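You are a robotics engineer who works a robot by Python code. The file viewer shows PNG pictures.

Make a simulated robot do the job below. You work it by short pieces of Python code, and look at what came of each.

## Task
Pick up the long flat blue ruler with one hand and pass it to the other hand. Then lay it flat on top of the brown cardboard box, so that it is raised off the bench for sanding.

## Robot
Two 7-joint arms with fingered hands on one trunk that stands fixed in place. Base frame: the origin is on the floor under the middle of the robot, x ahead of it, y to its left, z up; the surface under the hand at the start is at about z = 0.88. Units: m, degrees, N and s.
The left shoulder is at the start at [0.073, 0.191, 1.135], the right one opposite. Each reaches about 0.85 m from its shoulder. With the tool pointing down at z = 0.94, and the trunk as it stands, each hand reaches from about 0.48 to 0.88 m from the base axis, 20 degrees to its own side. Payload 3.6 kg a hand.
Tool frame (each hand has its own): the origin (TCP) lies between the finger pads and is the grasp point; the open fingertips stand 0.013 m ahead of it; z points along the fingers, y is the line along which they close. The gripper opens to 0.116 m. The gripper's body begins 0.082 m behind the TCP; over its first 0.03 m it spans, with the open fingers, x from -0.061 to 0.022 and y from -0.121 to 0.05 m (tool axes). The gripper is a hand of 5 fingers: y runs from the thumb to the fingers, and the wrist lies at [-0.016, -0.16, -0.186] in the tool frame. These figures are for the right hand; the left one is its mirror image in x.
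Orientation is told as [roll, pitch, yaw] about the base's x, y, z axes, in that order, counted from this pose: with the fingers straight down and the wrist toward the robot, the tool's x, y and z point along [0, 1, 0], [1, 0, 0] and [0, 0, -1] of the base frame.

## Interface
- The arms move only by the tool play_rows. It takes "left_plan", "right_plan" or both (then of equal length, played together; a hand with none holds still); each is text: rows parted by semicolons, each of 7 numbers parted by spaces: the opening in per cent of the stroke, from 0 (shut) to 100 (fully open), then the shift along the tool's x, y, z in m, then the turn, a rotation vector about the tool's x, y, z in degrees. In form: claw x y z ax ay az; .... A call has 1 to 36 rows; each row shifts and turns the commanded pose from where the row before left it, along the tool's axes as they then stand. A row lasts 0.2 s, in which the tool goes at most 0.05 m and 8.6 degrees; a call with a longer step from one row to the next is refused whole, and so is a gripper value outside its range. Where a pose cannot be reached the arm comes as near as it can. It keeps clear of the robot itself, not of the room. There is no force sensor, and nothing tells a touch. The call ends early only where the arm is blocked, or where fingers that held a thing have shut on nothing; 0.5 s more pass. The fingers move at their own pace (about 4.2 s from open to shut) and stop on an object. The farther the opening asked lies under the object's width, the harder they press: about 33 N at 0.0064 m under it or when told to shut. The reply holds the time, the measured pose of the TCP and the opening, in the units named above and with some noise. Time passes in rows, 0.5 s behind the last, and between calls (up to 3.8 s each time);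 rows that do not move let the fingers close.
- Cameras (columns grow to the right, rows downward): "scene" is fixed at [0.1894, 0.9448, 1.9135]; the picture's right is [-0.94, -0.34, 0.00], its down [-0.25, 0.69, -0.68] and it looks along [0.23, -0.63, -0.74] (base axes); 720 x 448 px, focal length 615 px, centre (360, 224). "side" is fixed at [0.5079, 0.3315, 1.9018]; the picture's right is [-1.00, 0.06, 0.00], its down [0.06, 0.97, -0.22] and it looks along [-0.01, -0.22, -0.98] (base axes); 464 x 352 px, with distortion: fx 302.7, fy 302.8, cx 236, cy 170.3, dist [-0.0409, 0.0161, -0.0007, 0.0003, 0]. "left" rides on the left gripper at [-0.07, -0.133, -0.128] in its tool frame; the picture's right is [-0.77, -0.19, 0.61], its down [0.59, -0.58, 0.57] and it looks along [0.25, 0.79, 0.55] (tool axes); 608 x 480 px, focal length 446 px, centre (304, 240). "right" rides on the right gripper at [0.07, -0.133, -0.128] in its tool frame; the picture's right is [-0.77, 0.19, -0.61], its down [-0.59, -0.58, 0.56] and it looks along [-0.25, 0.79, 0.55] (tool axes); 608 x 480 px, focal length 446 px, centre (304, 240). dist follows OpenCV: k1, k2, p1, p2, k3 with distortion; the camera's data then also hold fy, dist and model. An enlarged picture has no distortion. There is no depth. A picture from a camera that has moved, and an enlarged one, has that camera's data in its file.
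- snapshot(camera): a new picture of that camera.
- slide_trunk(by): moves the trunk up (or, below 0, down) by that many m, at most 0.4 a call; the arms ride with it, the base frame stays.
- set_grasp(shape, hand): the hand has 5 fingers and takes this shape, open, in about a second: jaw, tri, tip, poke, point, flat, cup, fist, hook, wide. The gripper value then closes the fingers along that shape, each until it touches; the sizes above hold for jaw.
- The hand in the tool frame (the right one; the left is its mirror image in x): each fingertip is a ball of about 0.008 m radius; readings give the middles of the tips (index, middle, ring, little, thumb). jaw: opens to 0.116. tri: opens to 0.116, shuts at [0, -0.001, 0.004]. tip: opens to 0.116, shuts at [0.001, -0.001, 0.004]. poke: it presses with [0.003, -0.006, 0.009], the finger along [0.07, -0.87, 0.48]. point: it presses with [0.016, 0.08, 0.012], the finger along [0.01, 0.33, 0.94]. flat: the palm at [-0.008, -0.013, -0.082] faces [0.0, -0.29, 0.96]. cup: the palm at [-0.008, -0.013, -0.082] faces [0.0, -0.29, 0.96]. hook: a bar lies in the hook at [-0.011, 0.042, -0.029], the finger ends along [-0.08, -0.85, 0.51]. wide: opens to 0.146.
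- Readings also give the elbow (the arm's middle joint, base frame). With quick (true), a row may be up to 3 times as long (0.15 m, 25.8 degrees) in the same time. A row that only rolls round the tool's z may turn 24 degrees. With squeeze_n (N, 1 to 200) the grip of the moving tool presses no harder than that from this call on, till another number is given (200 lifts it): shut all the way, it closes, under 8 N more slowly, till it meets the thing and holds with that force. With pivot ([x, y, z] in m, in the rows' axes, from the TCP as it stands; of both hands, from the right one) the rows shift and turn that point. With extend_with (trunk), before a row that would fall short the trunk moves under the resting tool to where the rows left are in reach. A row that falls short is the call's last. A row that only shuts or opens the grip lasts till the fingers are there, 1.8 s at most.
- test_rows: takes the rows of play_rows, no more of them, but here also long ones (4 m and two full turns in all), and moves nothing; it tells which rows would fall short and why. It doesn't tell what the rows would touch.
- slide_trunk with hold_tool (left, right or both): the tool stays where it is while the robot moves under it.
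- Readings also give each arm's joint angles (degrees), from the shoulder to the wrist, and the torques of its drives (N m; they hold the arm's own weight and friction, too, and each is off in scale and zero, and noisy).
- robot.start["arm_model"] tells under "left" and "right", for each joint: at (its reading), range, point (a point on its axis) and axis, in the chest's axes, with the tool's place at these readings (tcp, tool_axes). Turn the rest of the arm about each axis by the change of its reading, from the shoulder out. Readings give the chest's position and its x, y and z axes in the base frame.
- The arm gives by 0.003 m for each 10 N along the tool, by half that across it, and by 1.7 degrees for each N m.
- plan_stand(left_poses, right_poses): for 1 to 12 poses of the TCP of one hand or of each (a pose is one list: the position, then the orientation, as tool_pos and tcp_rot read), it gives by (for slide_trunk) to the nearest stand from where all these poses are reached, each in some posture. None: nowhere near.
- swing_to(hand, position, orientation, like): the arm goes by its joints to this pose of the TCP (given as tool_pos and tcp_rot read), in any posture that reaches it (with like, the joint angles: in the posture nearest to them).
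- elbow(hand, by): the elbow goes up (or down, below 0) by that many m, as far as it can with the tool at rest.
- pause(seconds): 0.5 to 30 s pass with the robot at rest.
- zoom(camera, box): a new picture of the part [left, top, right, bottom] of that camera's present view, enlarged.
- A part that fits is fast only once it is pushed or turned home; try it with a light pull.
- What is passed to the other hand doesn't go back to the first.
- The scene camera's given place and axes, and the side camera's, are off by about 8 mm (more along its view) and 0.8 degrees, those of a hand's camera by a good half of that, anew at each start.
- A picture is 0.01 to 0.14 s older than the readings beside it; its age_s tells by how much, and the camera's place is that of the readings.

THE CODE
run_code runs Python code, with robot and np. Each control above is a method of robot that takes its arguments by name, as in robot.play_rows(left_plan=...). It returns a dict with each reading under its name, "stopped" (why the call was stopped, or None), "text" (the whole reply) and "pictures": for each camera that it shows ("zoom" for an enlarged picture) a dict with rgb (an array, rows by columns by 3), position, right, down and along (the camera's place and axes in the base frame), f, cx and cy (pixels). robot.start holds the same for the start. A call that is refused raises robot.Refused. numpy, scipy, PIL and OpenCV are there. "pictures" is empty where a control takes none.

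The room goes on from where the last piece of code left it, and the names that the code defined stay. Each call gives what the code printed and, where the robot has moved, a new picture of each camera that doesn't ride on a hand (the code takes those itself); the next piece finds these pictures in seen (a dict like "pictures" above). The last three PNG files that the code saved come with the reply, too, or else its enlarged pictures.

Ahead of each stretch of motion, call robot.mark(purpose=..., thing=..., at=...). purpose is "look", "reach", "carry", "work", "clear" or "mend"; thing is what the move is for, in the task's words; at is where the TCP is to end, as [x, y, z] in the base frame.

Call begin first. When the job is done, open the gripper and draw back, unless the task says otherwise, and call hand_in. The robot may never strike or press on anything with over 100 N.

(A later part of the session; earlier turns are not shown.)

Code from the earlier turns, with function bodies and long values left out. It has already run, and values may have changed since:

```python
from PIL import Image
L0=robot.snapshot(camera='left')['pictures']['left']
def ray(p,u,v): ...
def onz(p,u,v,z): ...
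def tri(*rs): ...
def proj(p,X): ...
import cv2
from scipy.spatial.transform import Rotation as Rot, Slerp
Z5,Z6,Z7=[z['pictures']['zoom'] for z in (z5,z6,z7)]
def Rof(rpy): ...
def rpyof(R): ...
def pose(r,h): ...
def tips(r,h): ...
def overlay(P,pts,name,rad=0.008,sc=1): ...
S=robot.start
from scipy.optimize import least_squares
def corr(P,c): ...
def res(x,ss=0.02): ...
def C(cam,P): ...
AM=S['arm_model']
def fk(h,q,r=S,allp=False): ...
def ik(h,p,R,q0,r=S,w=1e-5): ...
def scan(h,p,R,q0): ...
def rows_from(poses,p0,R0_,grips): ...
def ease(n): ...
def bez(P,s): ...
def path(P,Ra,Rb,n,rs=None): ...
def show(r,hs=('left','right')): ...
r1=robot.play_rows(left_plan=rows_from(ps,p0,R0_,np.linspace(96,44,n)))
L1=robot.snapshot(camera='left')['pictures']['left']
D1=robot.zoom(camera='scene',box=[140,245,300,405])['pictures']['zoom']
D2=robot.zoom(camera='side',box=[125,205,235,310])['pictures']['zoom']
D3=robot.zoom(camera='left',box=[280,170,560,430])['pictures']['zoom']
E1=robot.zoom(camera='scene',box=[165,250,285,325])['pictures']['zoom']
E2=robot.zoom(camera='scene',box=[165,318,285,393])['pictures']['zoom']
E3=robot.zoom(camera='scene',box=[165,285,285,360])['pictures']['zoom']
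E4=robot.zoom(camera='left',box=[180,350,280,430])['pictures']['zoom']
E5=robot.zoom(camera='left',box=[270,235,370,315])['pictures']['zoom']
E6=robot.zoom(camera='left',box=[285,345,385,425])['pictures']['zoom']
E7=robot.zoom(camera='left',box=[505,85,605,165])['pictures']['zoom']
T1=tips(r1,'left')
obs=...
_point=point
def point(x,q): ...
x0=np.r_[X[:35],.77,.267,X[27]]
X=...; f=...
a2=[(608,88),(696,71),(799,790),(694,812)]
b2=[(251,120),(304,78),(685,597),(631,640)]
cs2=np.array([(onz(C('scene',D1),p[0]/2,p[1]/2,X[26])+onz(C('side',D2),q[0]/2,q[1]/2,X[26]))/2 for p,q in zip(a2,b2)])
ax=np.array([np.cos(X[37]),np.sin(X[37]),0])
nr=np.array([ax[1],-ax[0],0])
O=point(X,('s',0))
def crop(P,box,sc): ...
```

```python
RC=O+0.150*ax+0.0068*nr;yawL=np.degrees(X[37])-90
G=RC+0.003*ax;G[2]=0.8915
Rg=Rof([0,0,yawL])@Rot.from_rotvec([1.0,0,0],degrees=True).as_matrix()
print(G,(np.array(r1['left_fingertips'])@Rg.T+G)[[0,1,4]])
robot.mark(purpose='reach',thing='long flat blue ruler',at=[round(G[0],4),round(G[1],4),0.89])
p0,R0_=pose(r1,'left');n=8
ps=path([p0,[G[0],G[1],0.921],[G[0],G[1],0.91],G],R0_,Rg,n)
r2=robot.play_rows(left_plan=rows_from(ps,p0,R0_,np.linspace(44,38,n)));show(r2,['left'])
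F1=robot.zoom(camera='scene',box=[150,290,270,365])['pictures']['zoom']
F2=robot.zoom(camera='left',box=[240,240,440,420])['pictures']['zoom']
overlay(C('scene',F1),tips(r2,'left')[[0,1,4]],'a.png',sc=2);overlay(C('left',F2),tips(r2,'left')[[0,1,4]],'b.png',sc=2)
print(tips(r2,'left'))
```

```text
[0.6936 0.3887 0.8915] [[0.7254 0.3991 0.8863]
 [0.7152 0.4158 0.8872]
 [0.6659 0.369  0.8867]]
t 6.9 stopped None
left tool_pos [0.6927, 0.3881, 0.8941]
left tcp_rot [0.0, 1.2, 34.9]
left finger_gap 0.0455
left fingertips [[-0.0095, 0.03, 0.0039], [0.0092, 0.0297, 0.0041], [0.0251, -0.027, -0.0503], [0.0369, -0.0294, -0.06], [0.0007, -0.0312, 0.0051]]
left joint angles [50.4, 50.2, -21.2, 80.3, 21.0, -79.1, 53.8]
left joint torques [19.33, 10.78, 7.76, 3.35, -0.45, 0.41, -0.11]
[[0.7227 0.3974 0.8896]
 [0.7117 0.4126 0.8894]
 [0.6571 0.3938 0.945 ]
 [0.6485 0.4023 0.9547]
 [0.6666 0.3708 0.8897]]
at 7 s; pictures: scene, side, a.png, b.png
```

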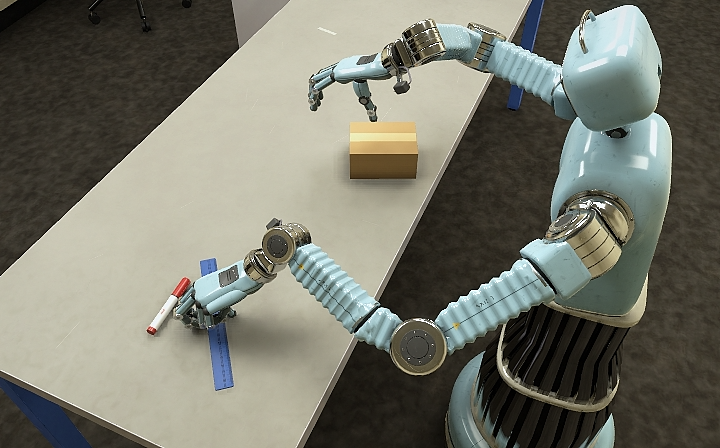

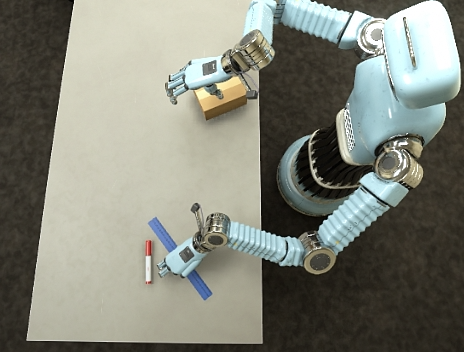

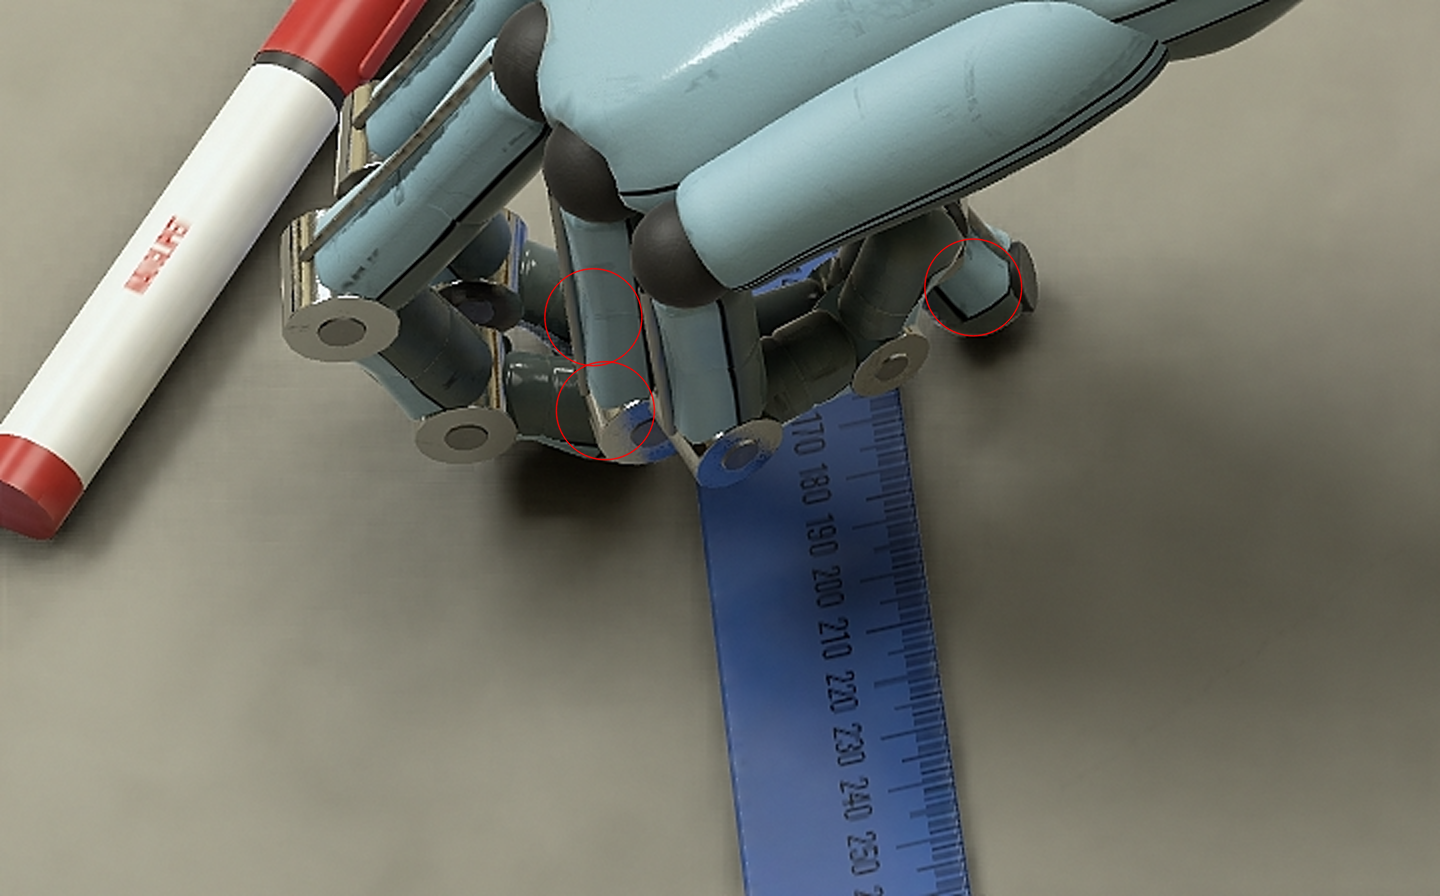

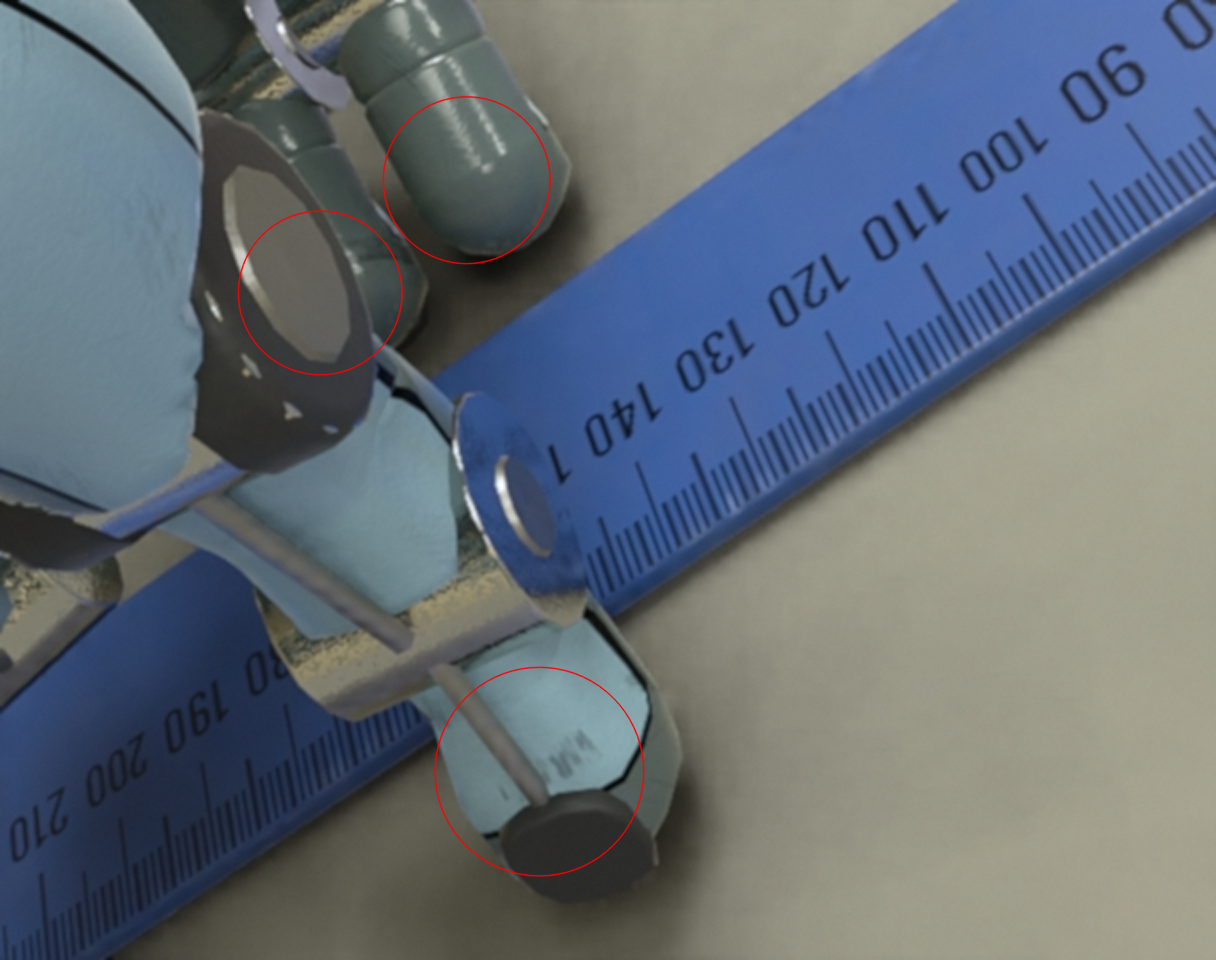

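```python
def jac(h,r,Pw):
    q=r[h+'_joint angles'];m=AM[h];R=np.eye(3);t=np.zeros(3);J=[]
    Cc=np.array(r['chest axes']).T;c=np.array(r['chest position'])
    for i in range(7):
        p=np.array(m['point'][i]);a_=np.array(m['axis'][i]);a_/=np.linalg.norm(a_)
        J.append(np.cross(Cc@R@a_,Pw-(Cc@(R@p+t)+c)))
        Ri=Rot.from_rotvec(a_*np.radians(q[i]-m['at'][i])).as_matrix()
        t=t+R@(p-Ri@p);R=R@Ri
    return np.array(J)
for r in (S,r1,r2):
    p,R=pose(r,'left')
    print(r['left_joint torques'],r['chest position'],r['chest axes'][0]);print('  com',jac('left',r,p+R@[0.01,-0.1,-0.14])[:,2],'\n  tip',jac('left',r,p)[:,2], fk('left',r['left_joint angles'],r)[0]-p)
for s,uv in [(90,(1128,123)),(100,(1026,194)),(140,(638,462)),(180,(288,705)),(210,(42,872))]:
    print(s,proj(C('left',F2),point(X,('s',s)))*2,uv)
for s,uv in [(190,(852,526)),(220,(874,684)),(250,(896,846))]:
    print(s,proj(C('scene',F1),point(X,('s',s)))*2,uv)
for r,P in ((S,L0),(r1,L1),(r2,F2)):
    p,R=pose(r,'left');print(R.T@(P['position']-p),R.T@P['along'],R.T@P['right'])
```

```text
[13.02, 12.3, 8.93, -0.74, -0.91, 1.39, -0.02] [0.0417, 0.0019, 1.134] [0.9909, -0.0002, -0.135]
  com [ 0.2971  0.1365  0.2523 -0.044  -0.0383  0.0462  0.0064] 
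  tip [ 0.393   0.1465  0.348  -0.0137 -0.1045  0.1217  0.0137] [ 0.0007  0.0021 -0.001 ]
[18.31, 14.13, 10.43, 4.09, -1.03, 1.0, 0.0] [0.0417, 0.0019, 1.134] [0.9908, 0.0, -0.135]
  com [ 0.4552  0.2227  0.3027  0.1466 -0.0459  0.036   0.0054] 
  tip [ 0.5378  0.2805  0.3506  0.1957 -0.1256  0.0965  0.013 ] [0.0011 0.0019 0.0011]
[19.33, 10.78, 7.76, 3.35, -0.45, 0.41, -0.11] [0.0413, 0.0016, 1.1341] [0.9909, 0.0001, -0.1345]
  com [ 0.5137  0.2296  0.2716  0.1805 -0.0429  0.0383  0.005 ] 
  tip [ 0.5933  0.2836  0.3014  0.2314 -0.1144  0.1011  0.0125] [ 0.0004  0.0015 -0.0006]
90 [1136.0269  134.3944] (1128, 123)
100 [1032.9815  205.3933] (1026, 194)
140 [644.9792 472.729 ] (638, 462)
180 [291.762  716.0976] (288, 705)
210 [ 46.9542 884.7714] (42, 872)
190 [850.1943 530.1295] (852, 526)
220 [871.3873 686.2504] (874, 684)
250 [893.2964 847.6469] (896, 846)
[-0.0682 -0.1326 -0.1278] [0.2475 0.7941 0.5551] [-0.7702 -0.1863  0.61  ]
[-0.0705 -0.1325 -0.1281] [0.2471 0.7952 0.5535] [-0.7691 -0.1865  0.6114]
[-0.0712 -0.1327 -0.1279] [0.2468 0.7963 0.5522] [-0.7686 -0.1862  0.612 ]
at 7 s; pictures: none, as the robot has not moved
```

```python
F3=robot.zoom(camera='left',box=[275,235,375,315])['pictures']['zoom']
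F4=robot.zoom(camera='left',box=[285,335,385,415])['pictures']['zoom']
F5=robot.zoom(camera='scene',box=[205,298,253,328])['pictures']['zoom']
Image.fromarray(np.hstack([F3['rgb'],F4['rgb']])).save('a.png')
im=(255*(F5['rgb']/255.)**0.6).astype(np.uint8);Image.fromarray(im).save('b.png')
print(F5['f'],F3['position'],F2['position'])
print(tri(ray(C('scene',F1),974/2,290/2),ray(C('left',F2),573/2,773/2)))
```

```text
9190.5 [0.6268 0.2553 1.0248] [0.6268 0.2553 1.0248]
(array([0.6675, 0.3697, 0.8869]), [0.0001, 0.0001])
at 7 s; pictures: a.png, b.png
```

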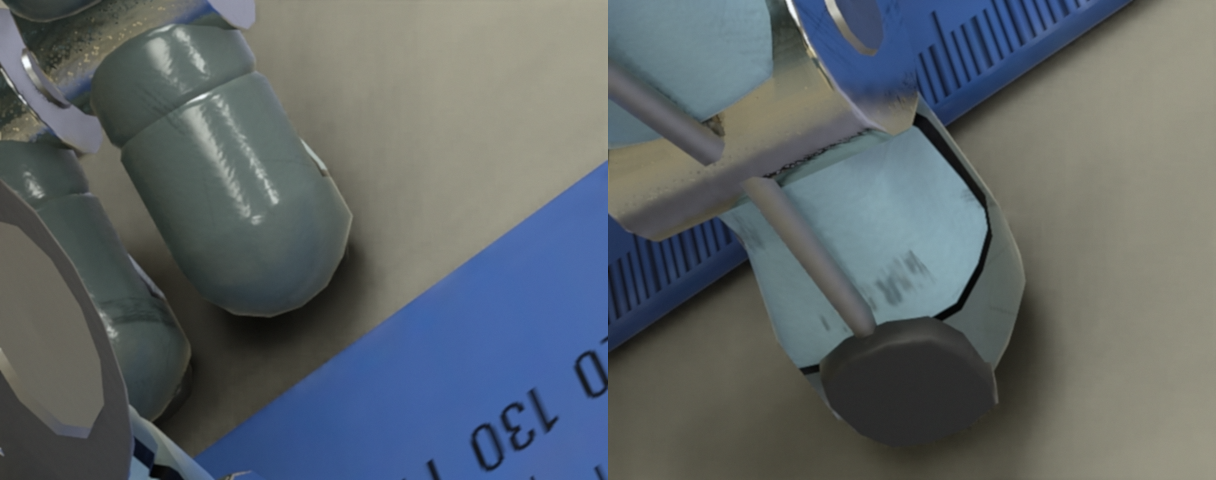

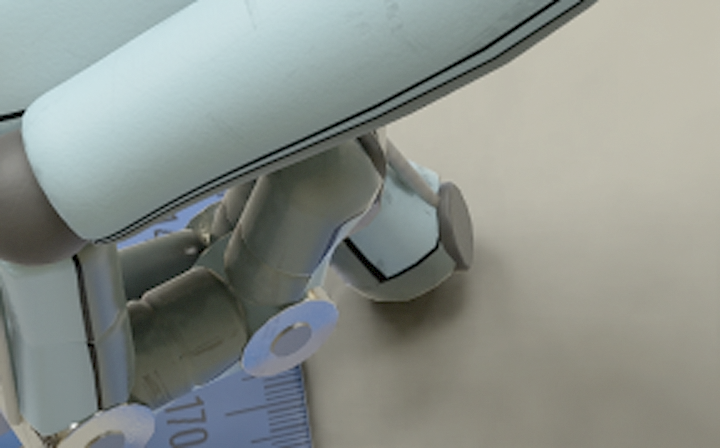

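```python
robot.mark(purpose='reach',thing='long flat blue ruler',at=[round(G[0],4),round(G[1],4),0.8937])
r3=robot.play_rows(left_plan='36 0 0 -0.0014 0.2 0 0; 0 0 0 0 0 0 0',squeeze_n=12);show(r3,['left'])
print(r3['text'][:300])
F2b=robot.zoom(camera='left',box=[240,240,440,420])['pictures']['zoom']
F1b=robot.zoom(camera='scene',box=[140,245,300,405])['pictures']['zoom']
overlay(C('scene',F1b),[],'a.png',sc=2);overlay(C('left',F2b),tips(r3,'left')[[0,1,4]],'b.png',sc=2)
print(tips(r3,'left'))
```

```text
t 8.3 stopped None
left tool_pos [0.692, 0.3878, 0.8947]
left tcp_rot [0.2, 1.4, 34.9]
left finger_gap 0.0166
left fingertips [[-0.0086, 0.0175, 0.0042], [0.0086, 0.0175, 0.0038], [0.0265, -0.0272, -0.0621], [0.0374, -0.0278, -0.069], [-0.0004, -0.0164, 0.0051]]
left joint angles [50.5, 50.3, -21.1, 80.2, 21.4, -79.4, 53.5]
left joint torques [20.16, 11.98, 8.29, 3.89, -0.8, 1.08, -0.01]
time_s: 8.3
left_tool_pos: [0.692, 0.3878, 0.8947]
left_tcp_rot: [0.2, 1.4, 34.9]
left_finger_gap: 0.0166
left_shape: tri
left_fingertips: [[-0.0086, 0.0175, 0.0042], [0.0086, 0.0175, 0.0038], [0.0265, -0.0272, -0.0621], [0.0374, -0.0278, -0.069], [-0.0004, -0.0164, 0.0051]]
left_joint angles: [50.5
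[[0.7112 0.3907 0.89  ]
 [0.7013 0.4048 0.8905]
 [0.6559 0.3947 0.9575]
 [0.6493 0.4033 0.9645]
 [0.6787 0.378  0.89  ]]
at 8 s; pictures: scene, side, a.png, b.png
```

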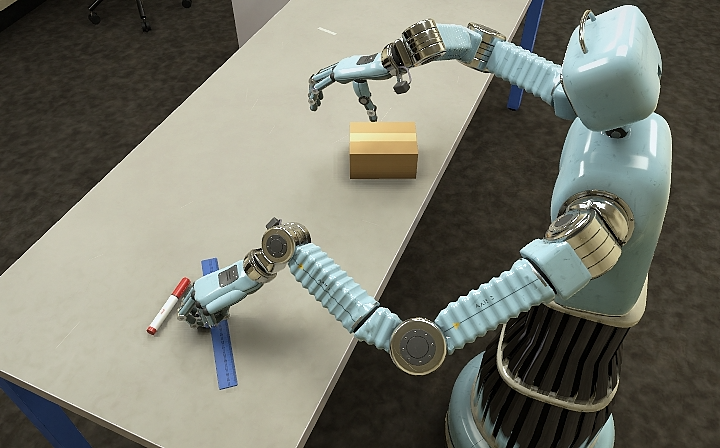

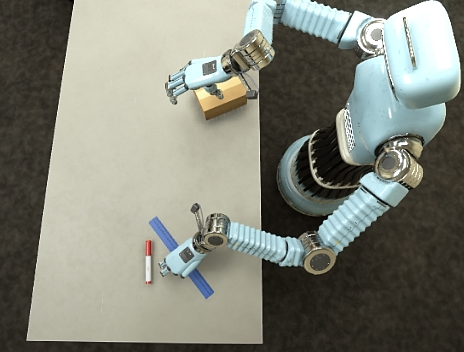

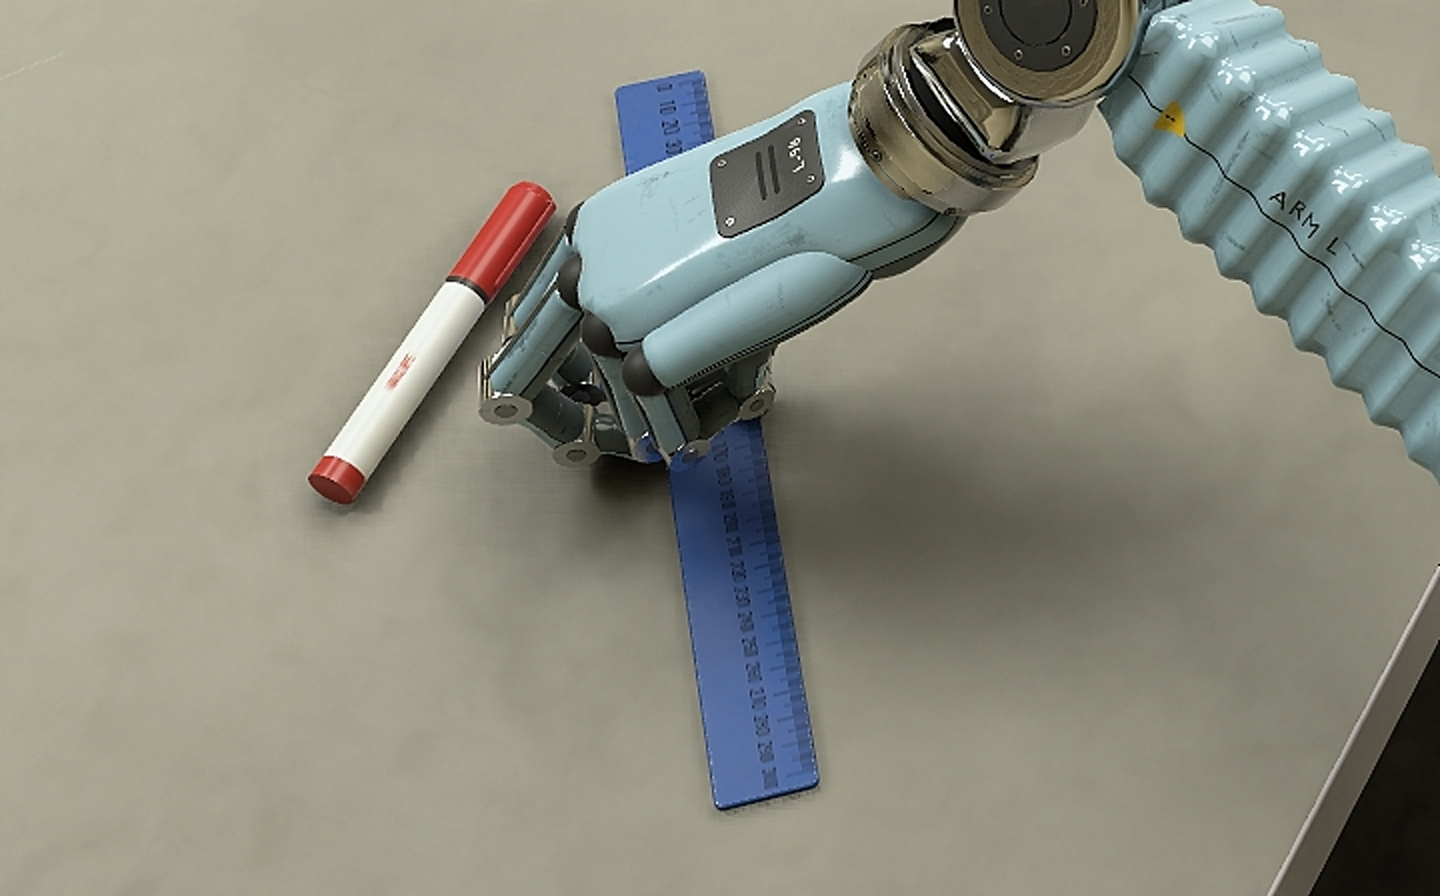

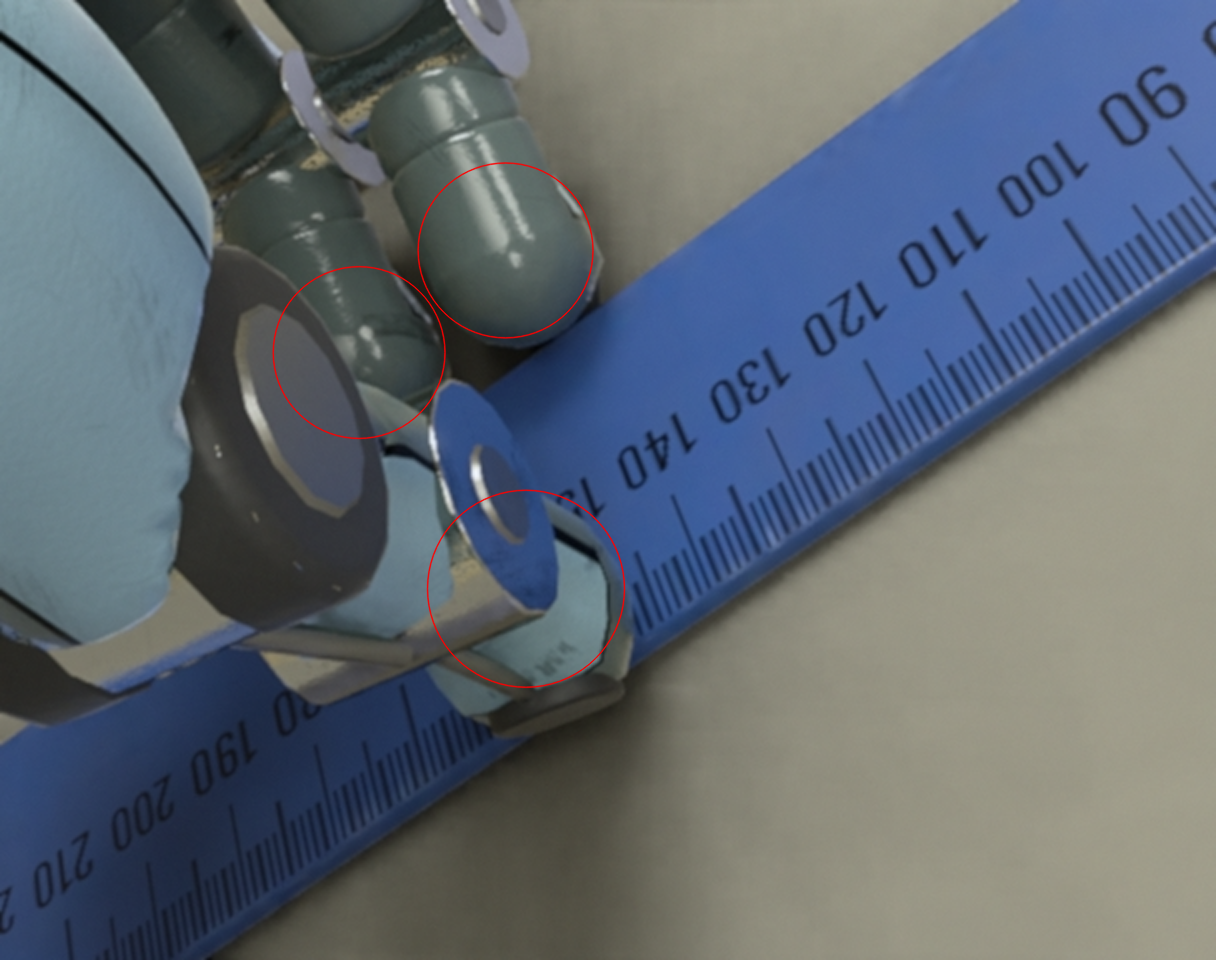

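```python
r4=robot.pause(seconds=0.5);show(r4,['left'])
H1=robot.zoom(camera='left',box=[265,245,365,325])['pictures']['zoom']
H2=robot.zoom(camera='left',box=[275,315,375,395])['pictures']['zoom']
H3=robot.zoom(camera='scene',box=[150,290,270,365])['pictures']['zoom']
H4=robot.zoom(camera='side',box=[140,235,220,295])['pictures']['zoom']
g=lambda im,k=0.65:(255*(im/255.)**k).astype(np.uint8)
Image.fromarray(g(np.hstack([H1['rgb'],H2['rgb']]))).save('a.png')
Image.fromarray(g(np.vstack([crop(F1,(120,0,560,300),3),crop(H3,(120,0,560,300),3)]))).save('b.png')
overlay(C('side',H4),tips(r4,'left')[[0,1,4]],'c.png',sc=2)
```

```text
t 8.8 stopped None
left tool_pos [0.6923, 0.3881, 0.8943]
left tcp_rot [0.2, 1.4, 35.0]
left finger_gap 0.017
left fingertips [[-0.0086, 0.0175, 0.0042], [0.0086, 0.0175, 0.0038], [0.0259, -0.0261, -0.0632], [0.0383, -0.0259, -0.0715], [0.0002, -0.0185, 0.004]]
left joint angles [50.5, 50.3, -21.1, 80.2, 21.3, -79.4, 53.6]
left joint torques [21.02, 11.1, 8.23, 3.75, -0.72, 0.74, -0.04]
at 9 s; pictures: scene, side, a.png, b.png, c.png
```

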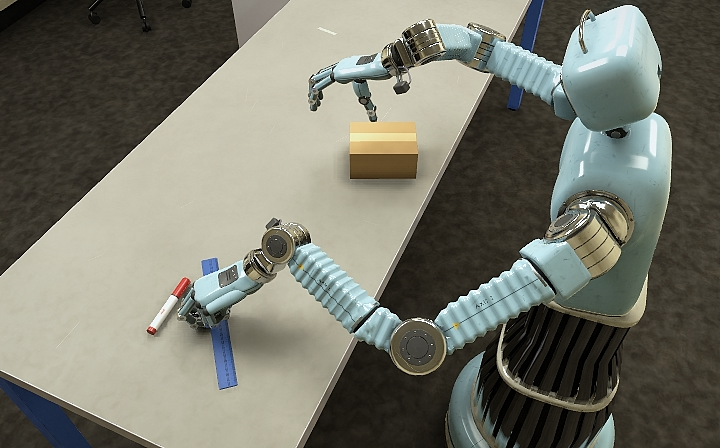

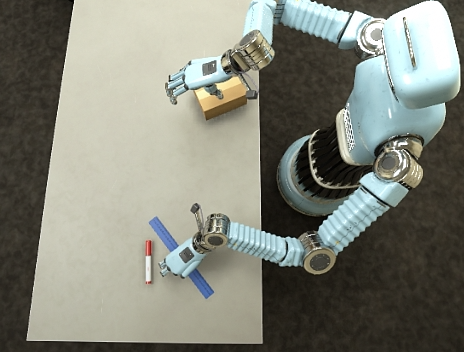

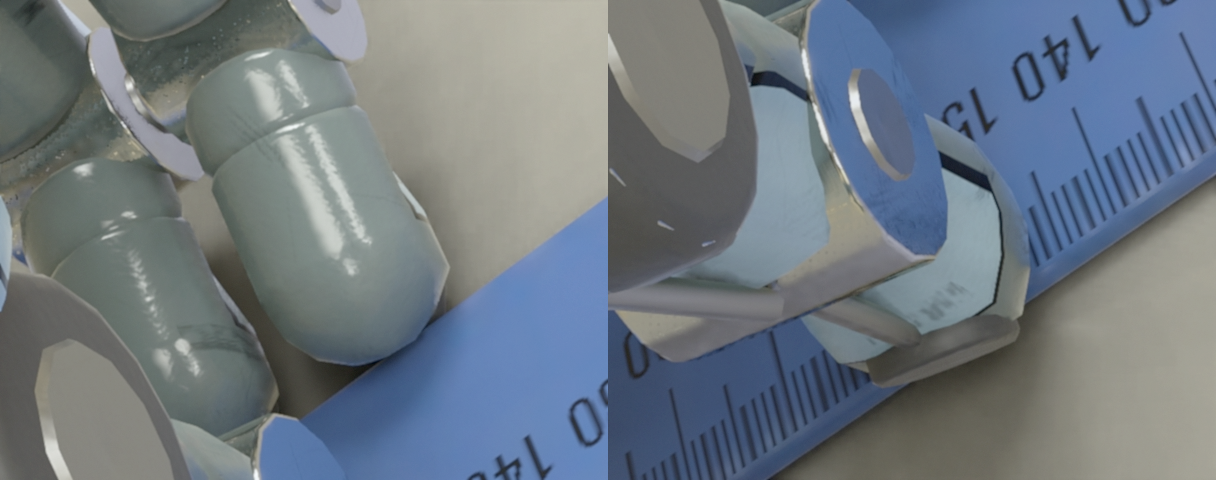

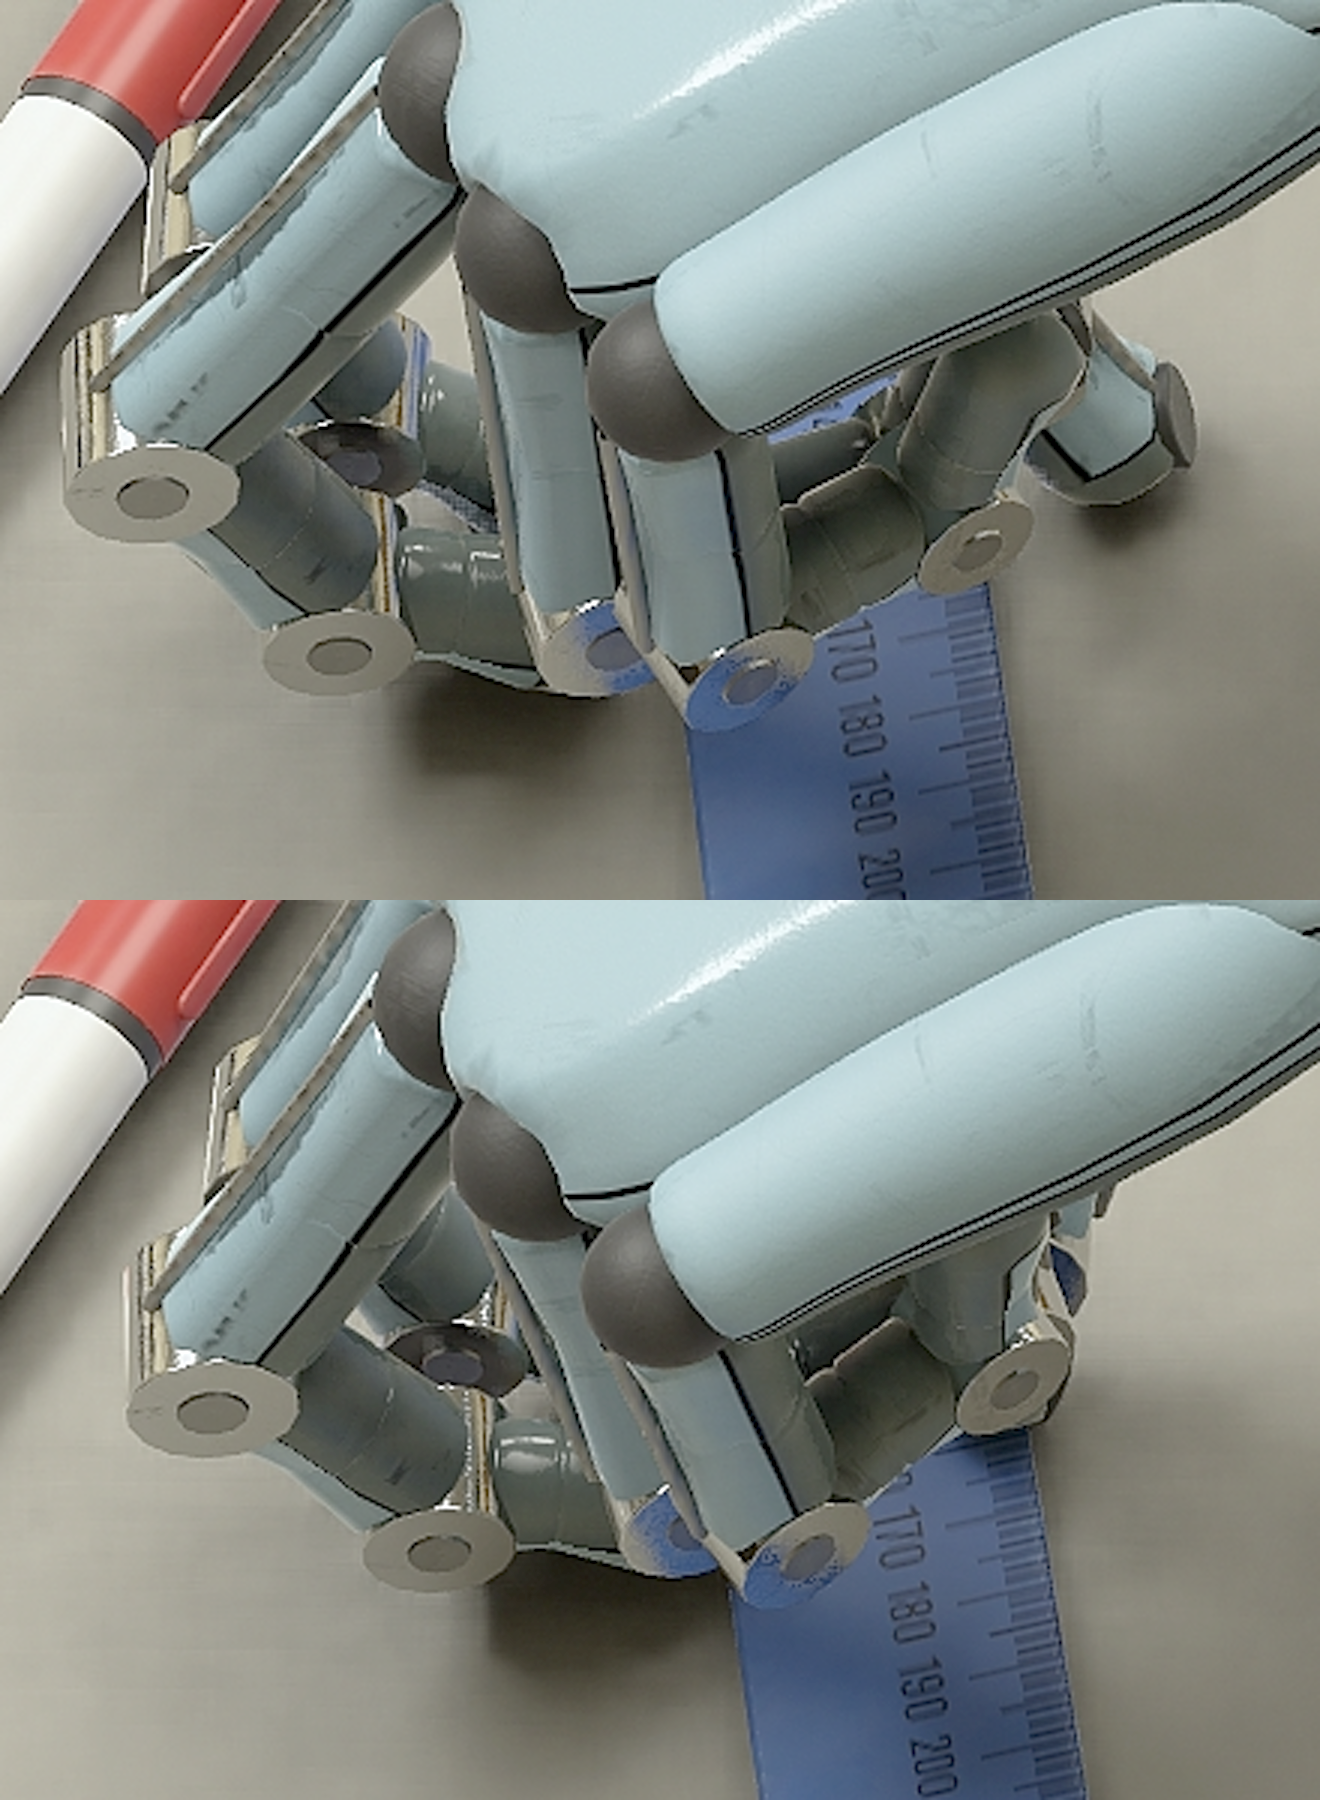

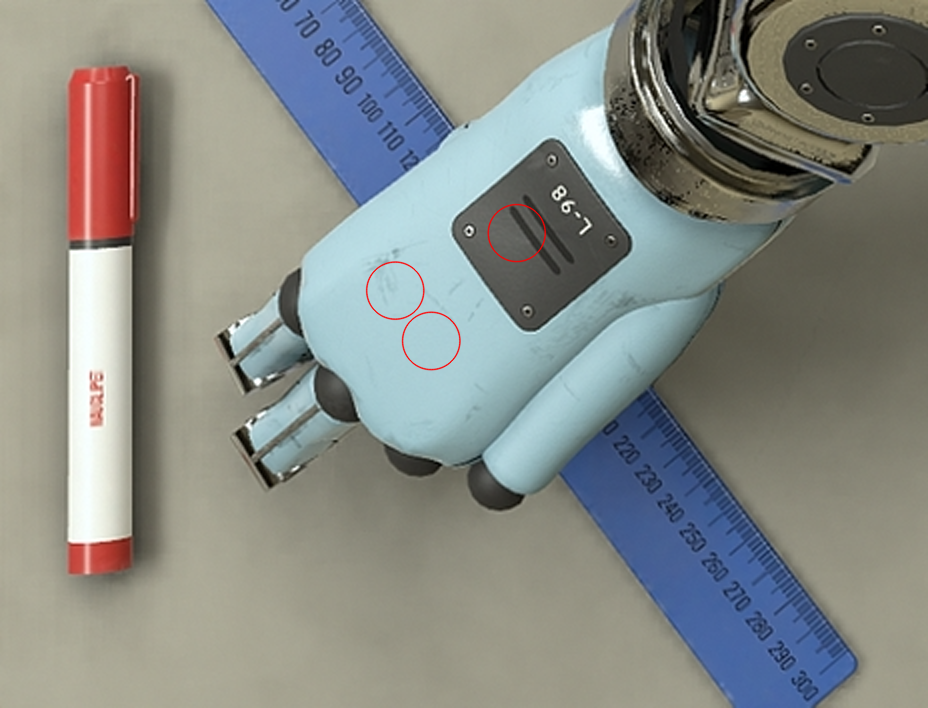

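```python
robot.mark(purpose='mend',thing='long flat blue ruler',at=[0.689,0.386,0.892])
r5=robot.play_rows(left_plan='33 0 0 -0.002 0 0 0; 33 0 -0.001 -0.0005 -0.6 0 -0.2; 33 0 -0.001 0 -0.9 0 -0.3; 33 0 -0.001 0 -0.9 0 -0.3; 33 0 -0.001 0.0005 -0.8 0 -0.2; 33 0 0 0.0015 0 0 0; 33 0 0 0.0015 0 0 0');show(r5,['left'])
def look(r,tag=''):
    P=robot.zoom(camera='left',box=[240,240,440,420])['pictures']['zoom']
    Q=robot.zoom(camera='scene',box=[150,290,270,365])['pictures']['zoom']
    W=robot.zoom(camera='side',box=[140,235,220,295])['pictures']['zoom']
    T=tips(r,'left')[[0,1,4]]
    overlay(C('left',P),T,'a.png',sc=2);Image.fromarray(g(crop(Q,(120,0,560,300),3))).save('b.png');overlay(C('side',W),T,'c.png',sc=2)
    print(T);return P,Q,W
K5=look(r5)
```

```text
t 10.5 stopped None
left tool_pos [0.6903, 0.3861, 0.8933]
left tcp_rot [0.2, -1.9, 35.9]
left finger_gap 0.0383
left fingertips [[-0.0094, 0.0262, 0.0053], [0.0094, 0.0261, 0.0049], [0.0265, -0.0268, -0.052], [0.0377, -0.0292, -0.0594], [0.0006, -0.0279, 0.0038]]
left joint angles [48.6, 50.1, -21.7, 83.5, 17.3, -79.4, 57.0]
left joint torques [21.66, 11.54, 8.76, 4.04, -0.87, 0.97, -0.02]
[[0.7172 0.394  0.8888]
 [0.706  0.4091 0.8893]
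 [0.6675 0.3703 0.8886]]
at 10 s; pictures: scene, side, a.png, b.png, c.png
```

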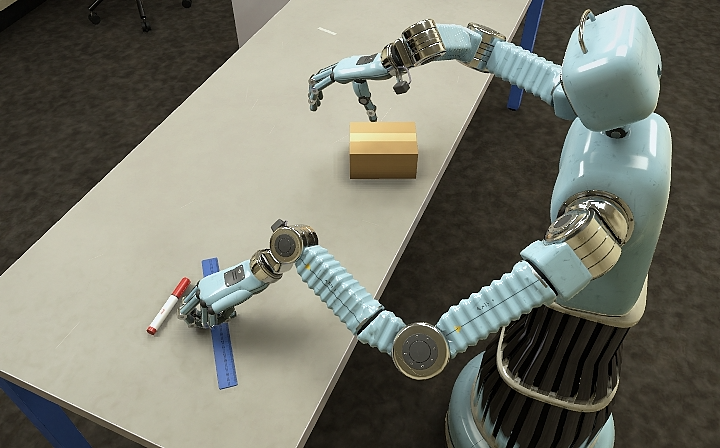

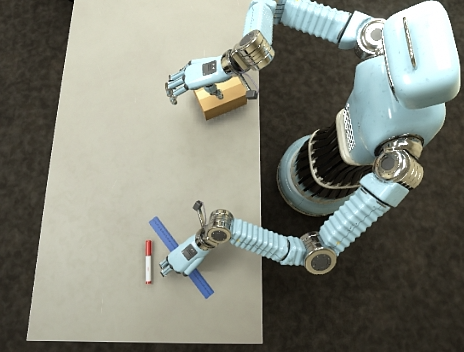

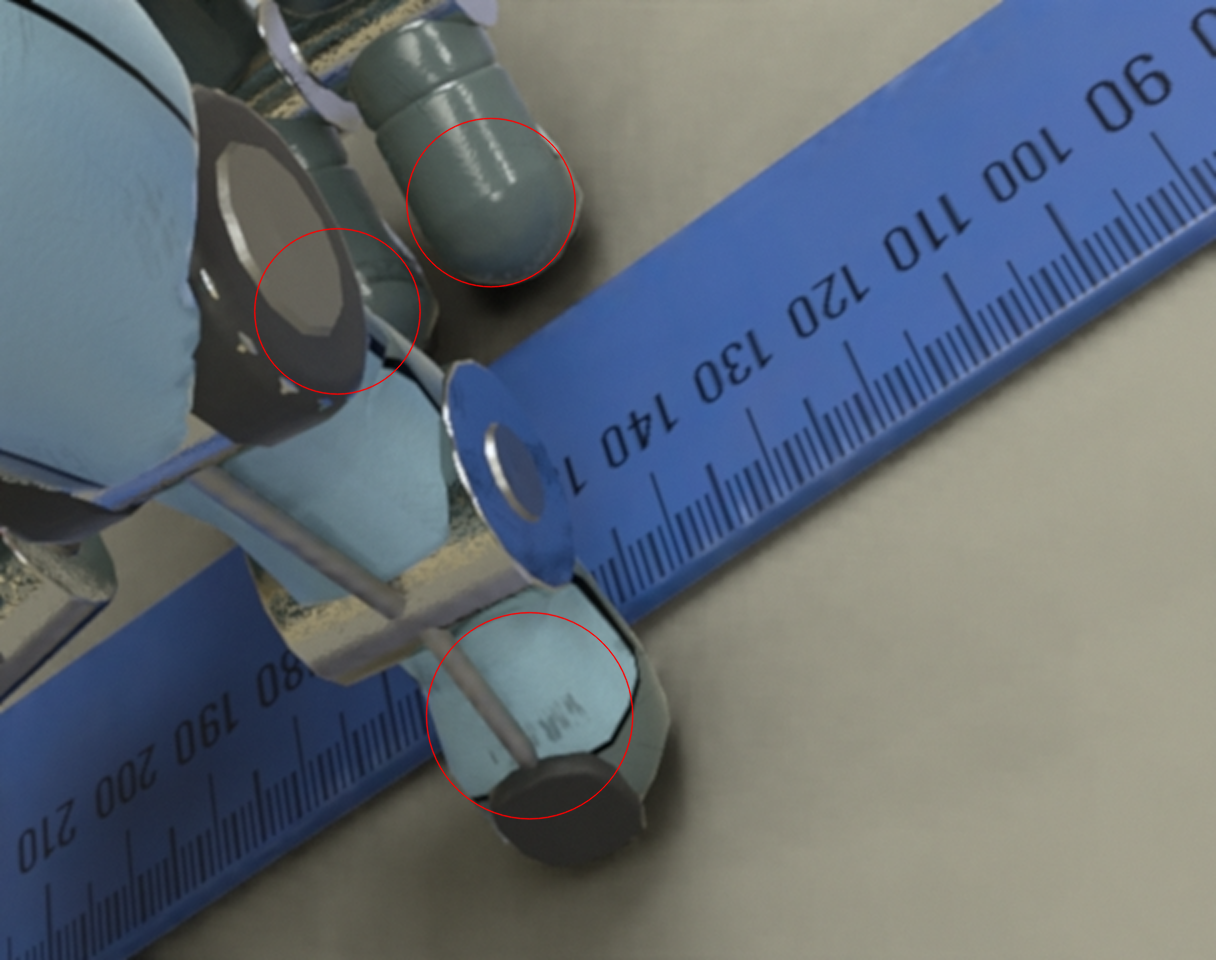

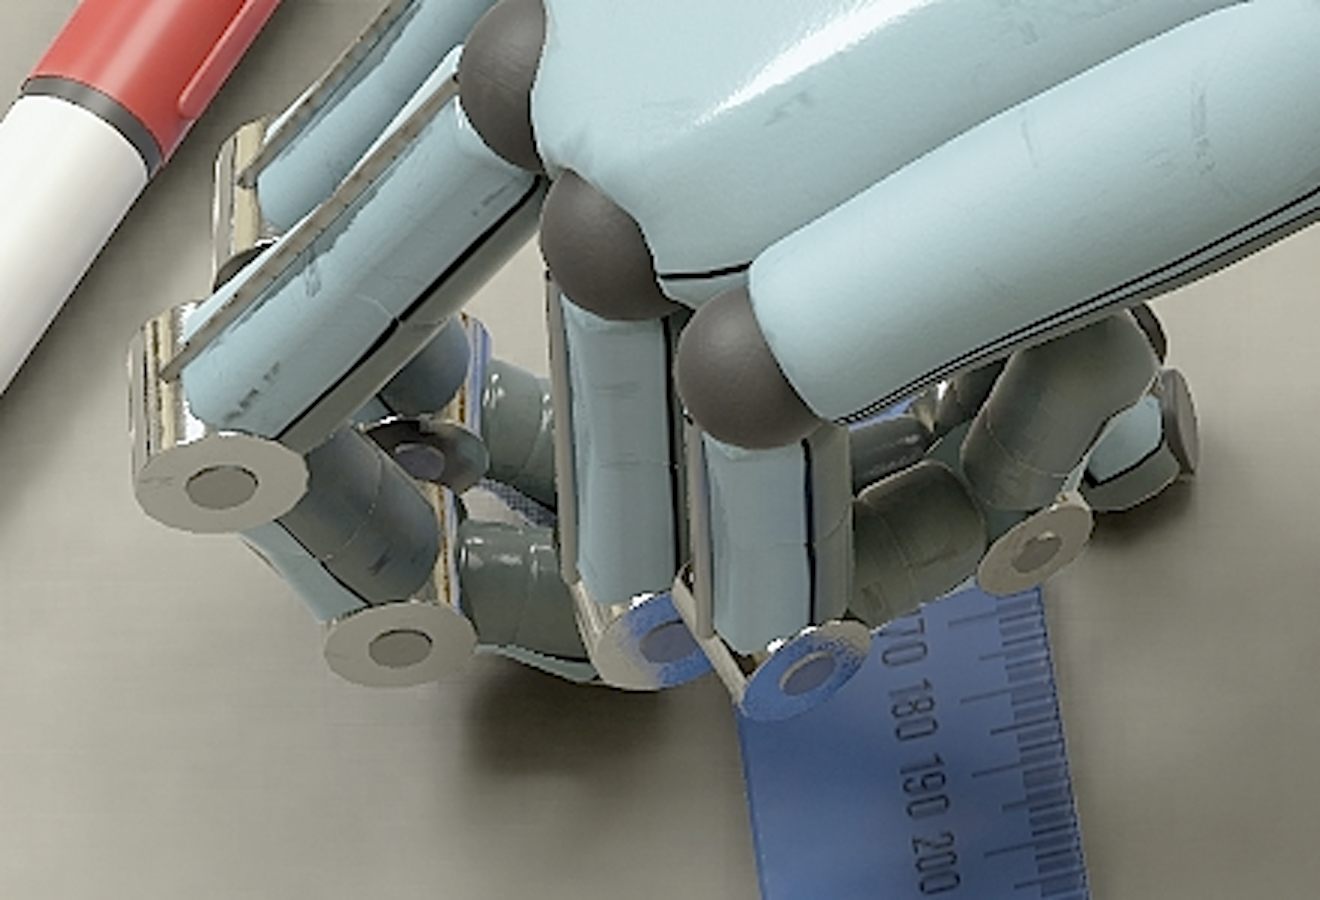

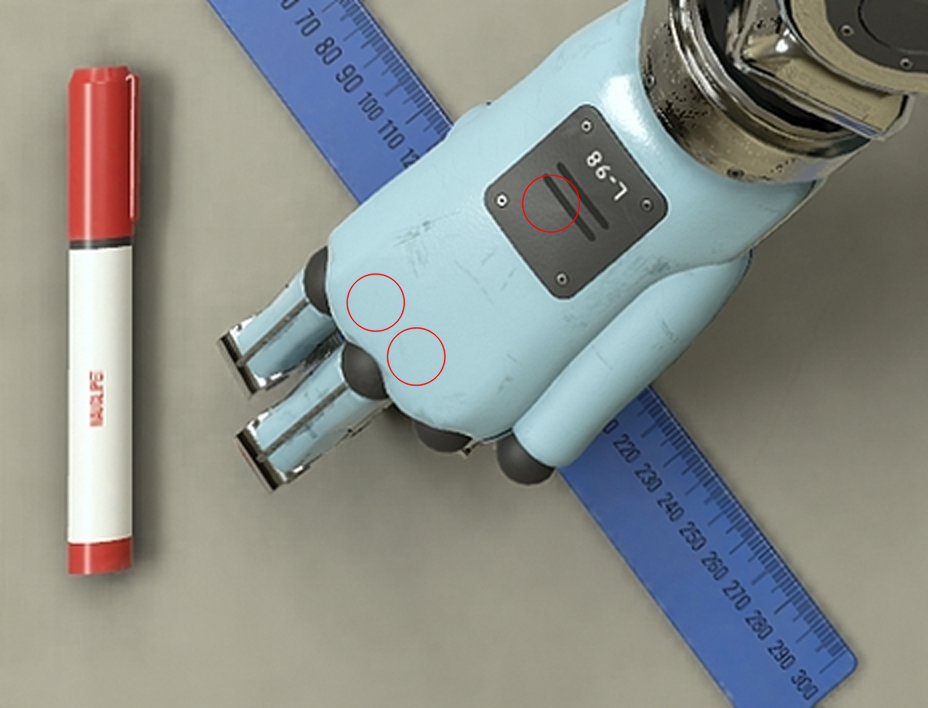

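```python
r6=robot.play_rows(left_plan='33 0 -0.0005 0.0008 -0.8 0 0; 25 0 0 0 0 0 0; 25 0 0 0 0 0 0');show(r6,['left'])
K6=look(r6)
```

```text
t 11.7 stopped None
left tool_pos [0.6883, 0.3859, 0.8935]
left tcp_rot [0.0, -2.4, 36.0]
left finger_gap 0.0272
left fingertips [[-0.009, 0.0213, 0.005], [0.0088, 0.021, 0.0036], [0.0259, -0.0273, -0.0587], [0.0368, -0.0277, -0.0674], [-0.0002, -0.0222, 0.003]]
left joint angles [48.2, 50.1, -21.7, 84.1, 16.7, -79.2, 57.5]
left joint torques [18.68, 11.18, 7.9, 3.97, -0.65, 0.72, -0.01]
[[0.711  0.3913 0.8894]
 [0.7002 0.4054 0.8908]
 [0.6706 0.3728 0.8896]]
at 12 s; pictures: scene, side, a.png, b.png, c.png
```

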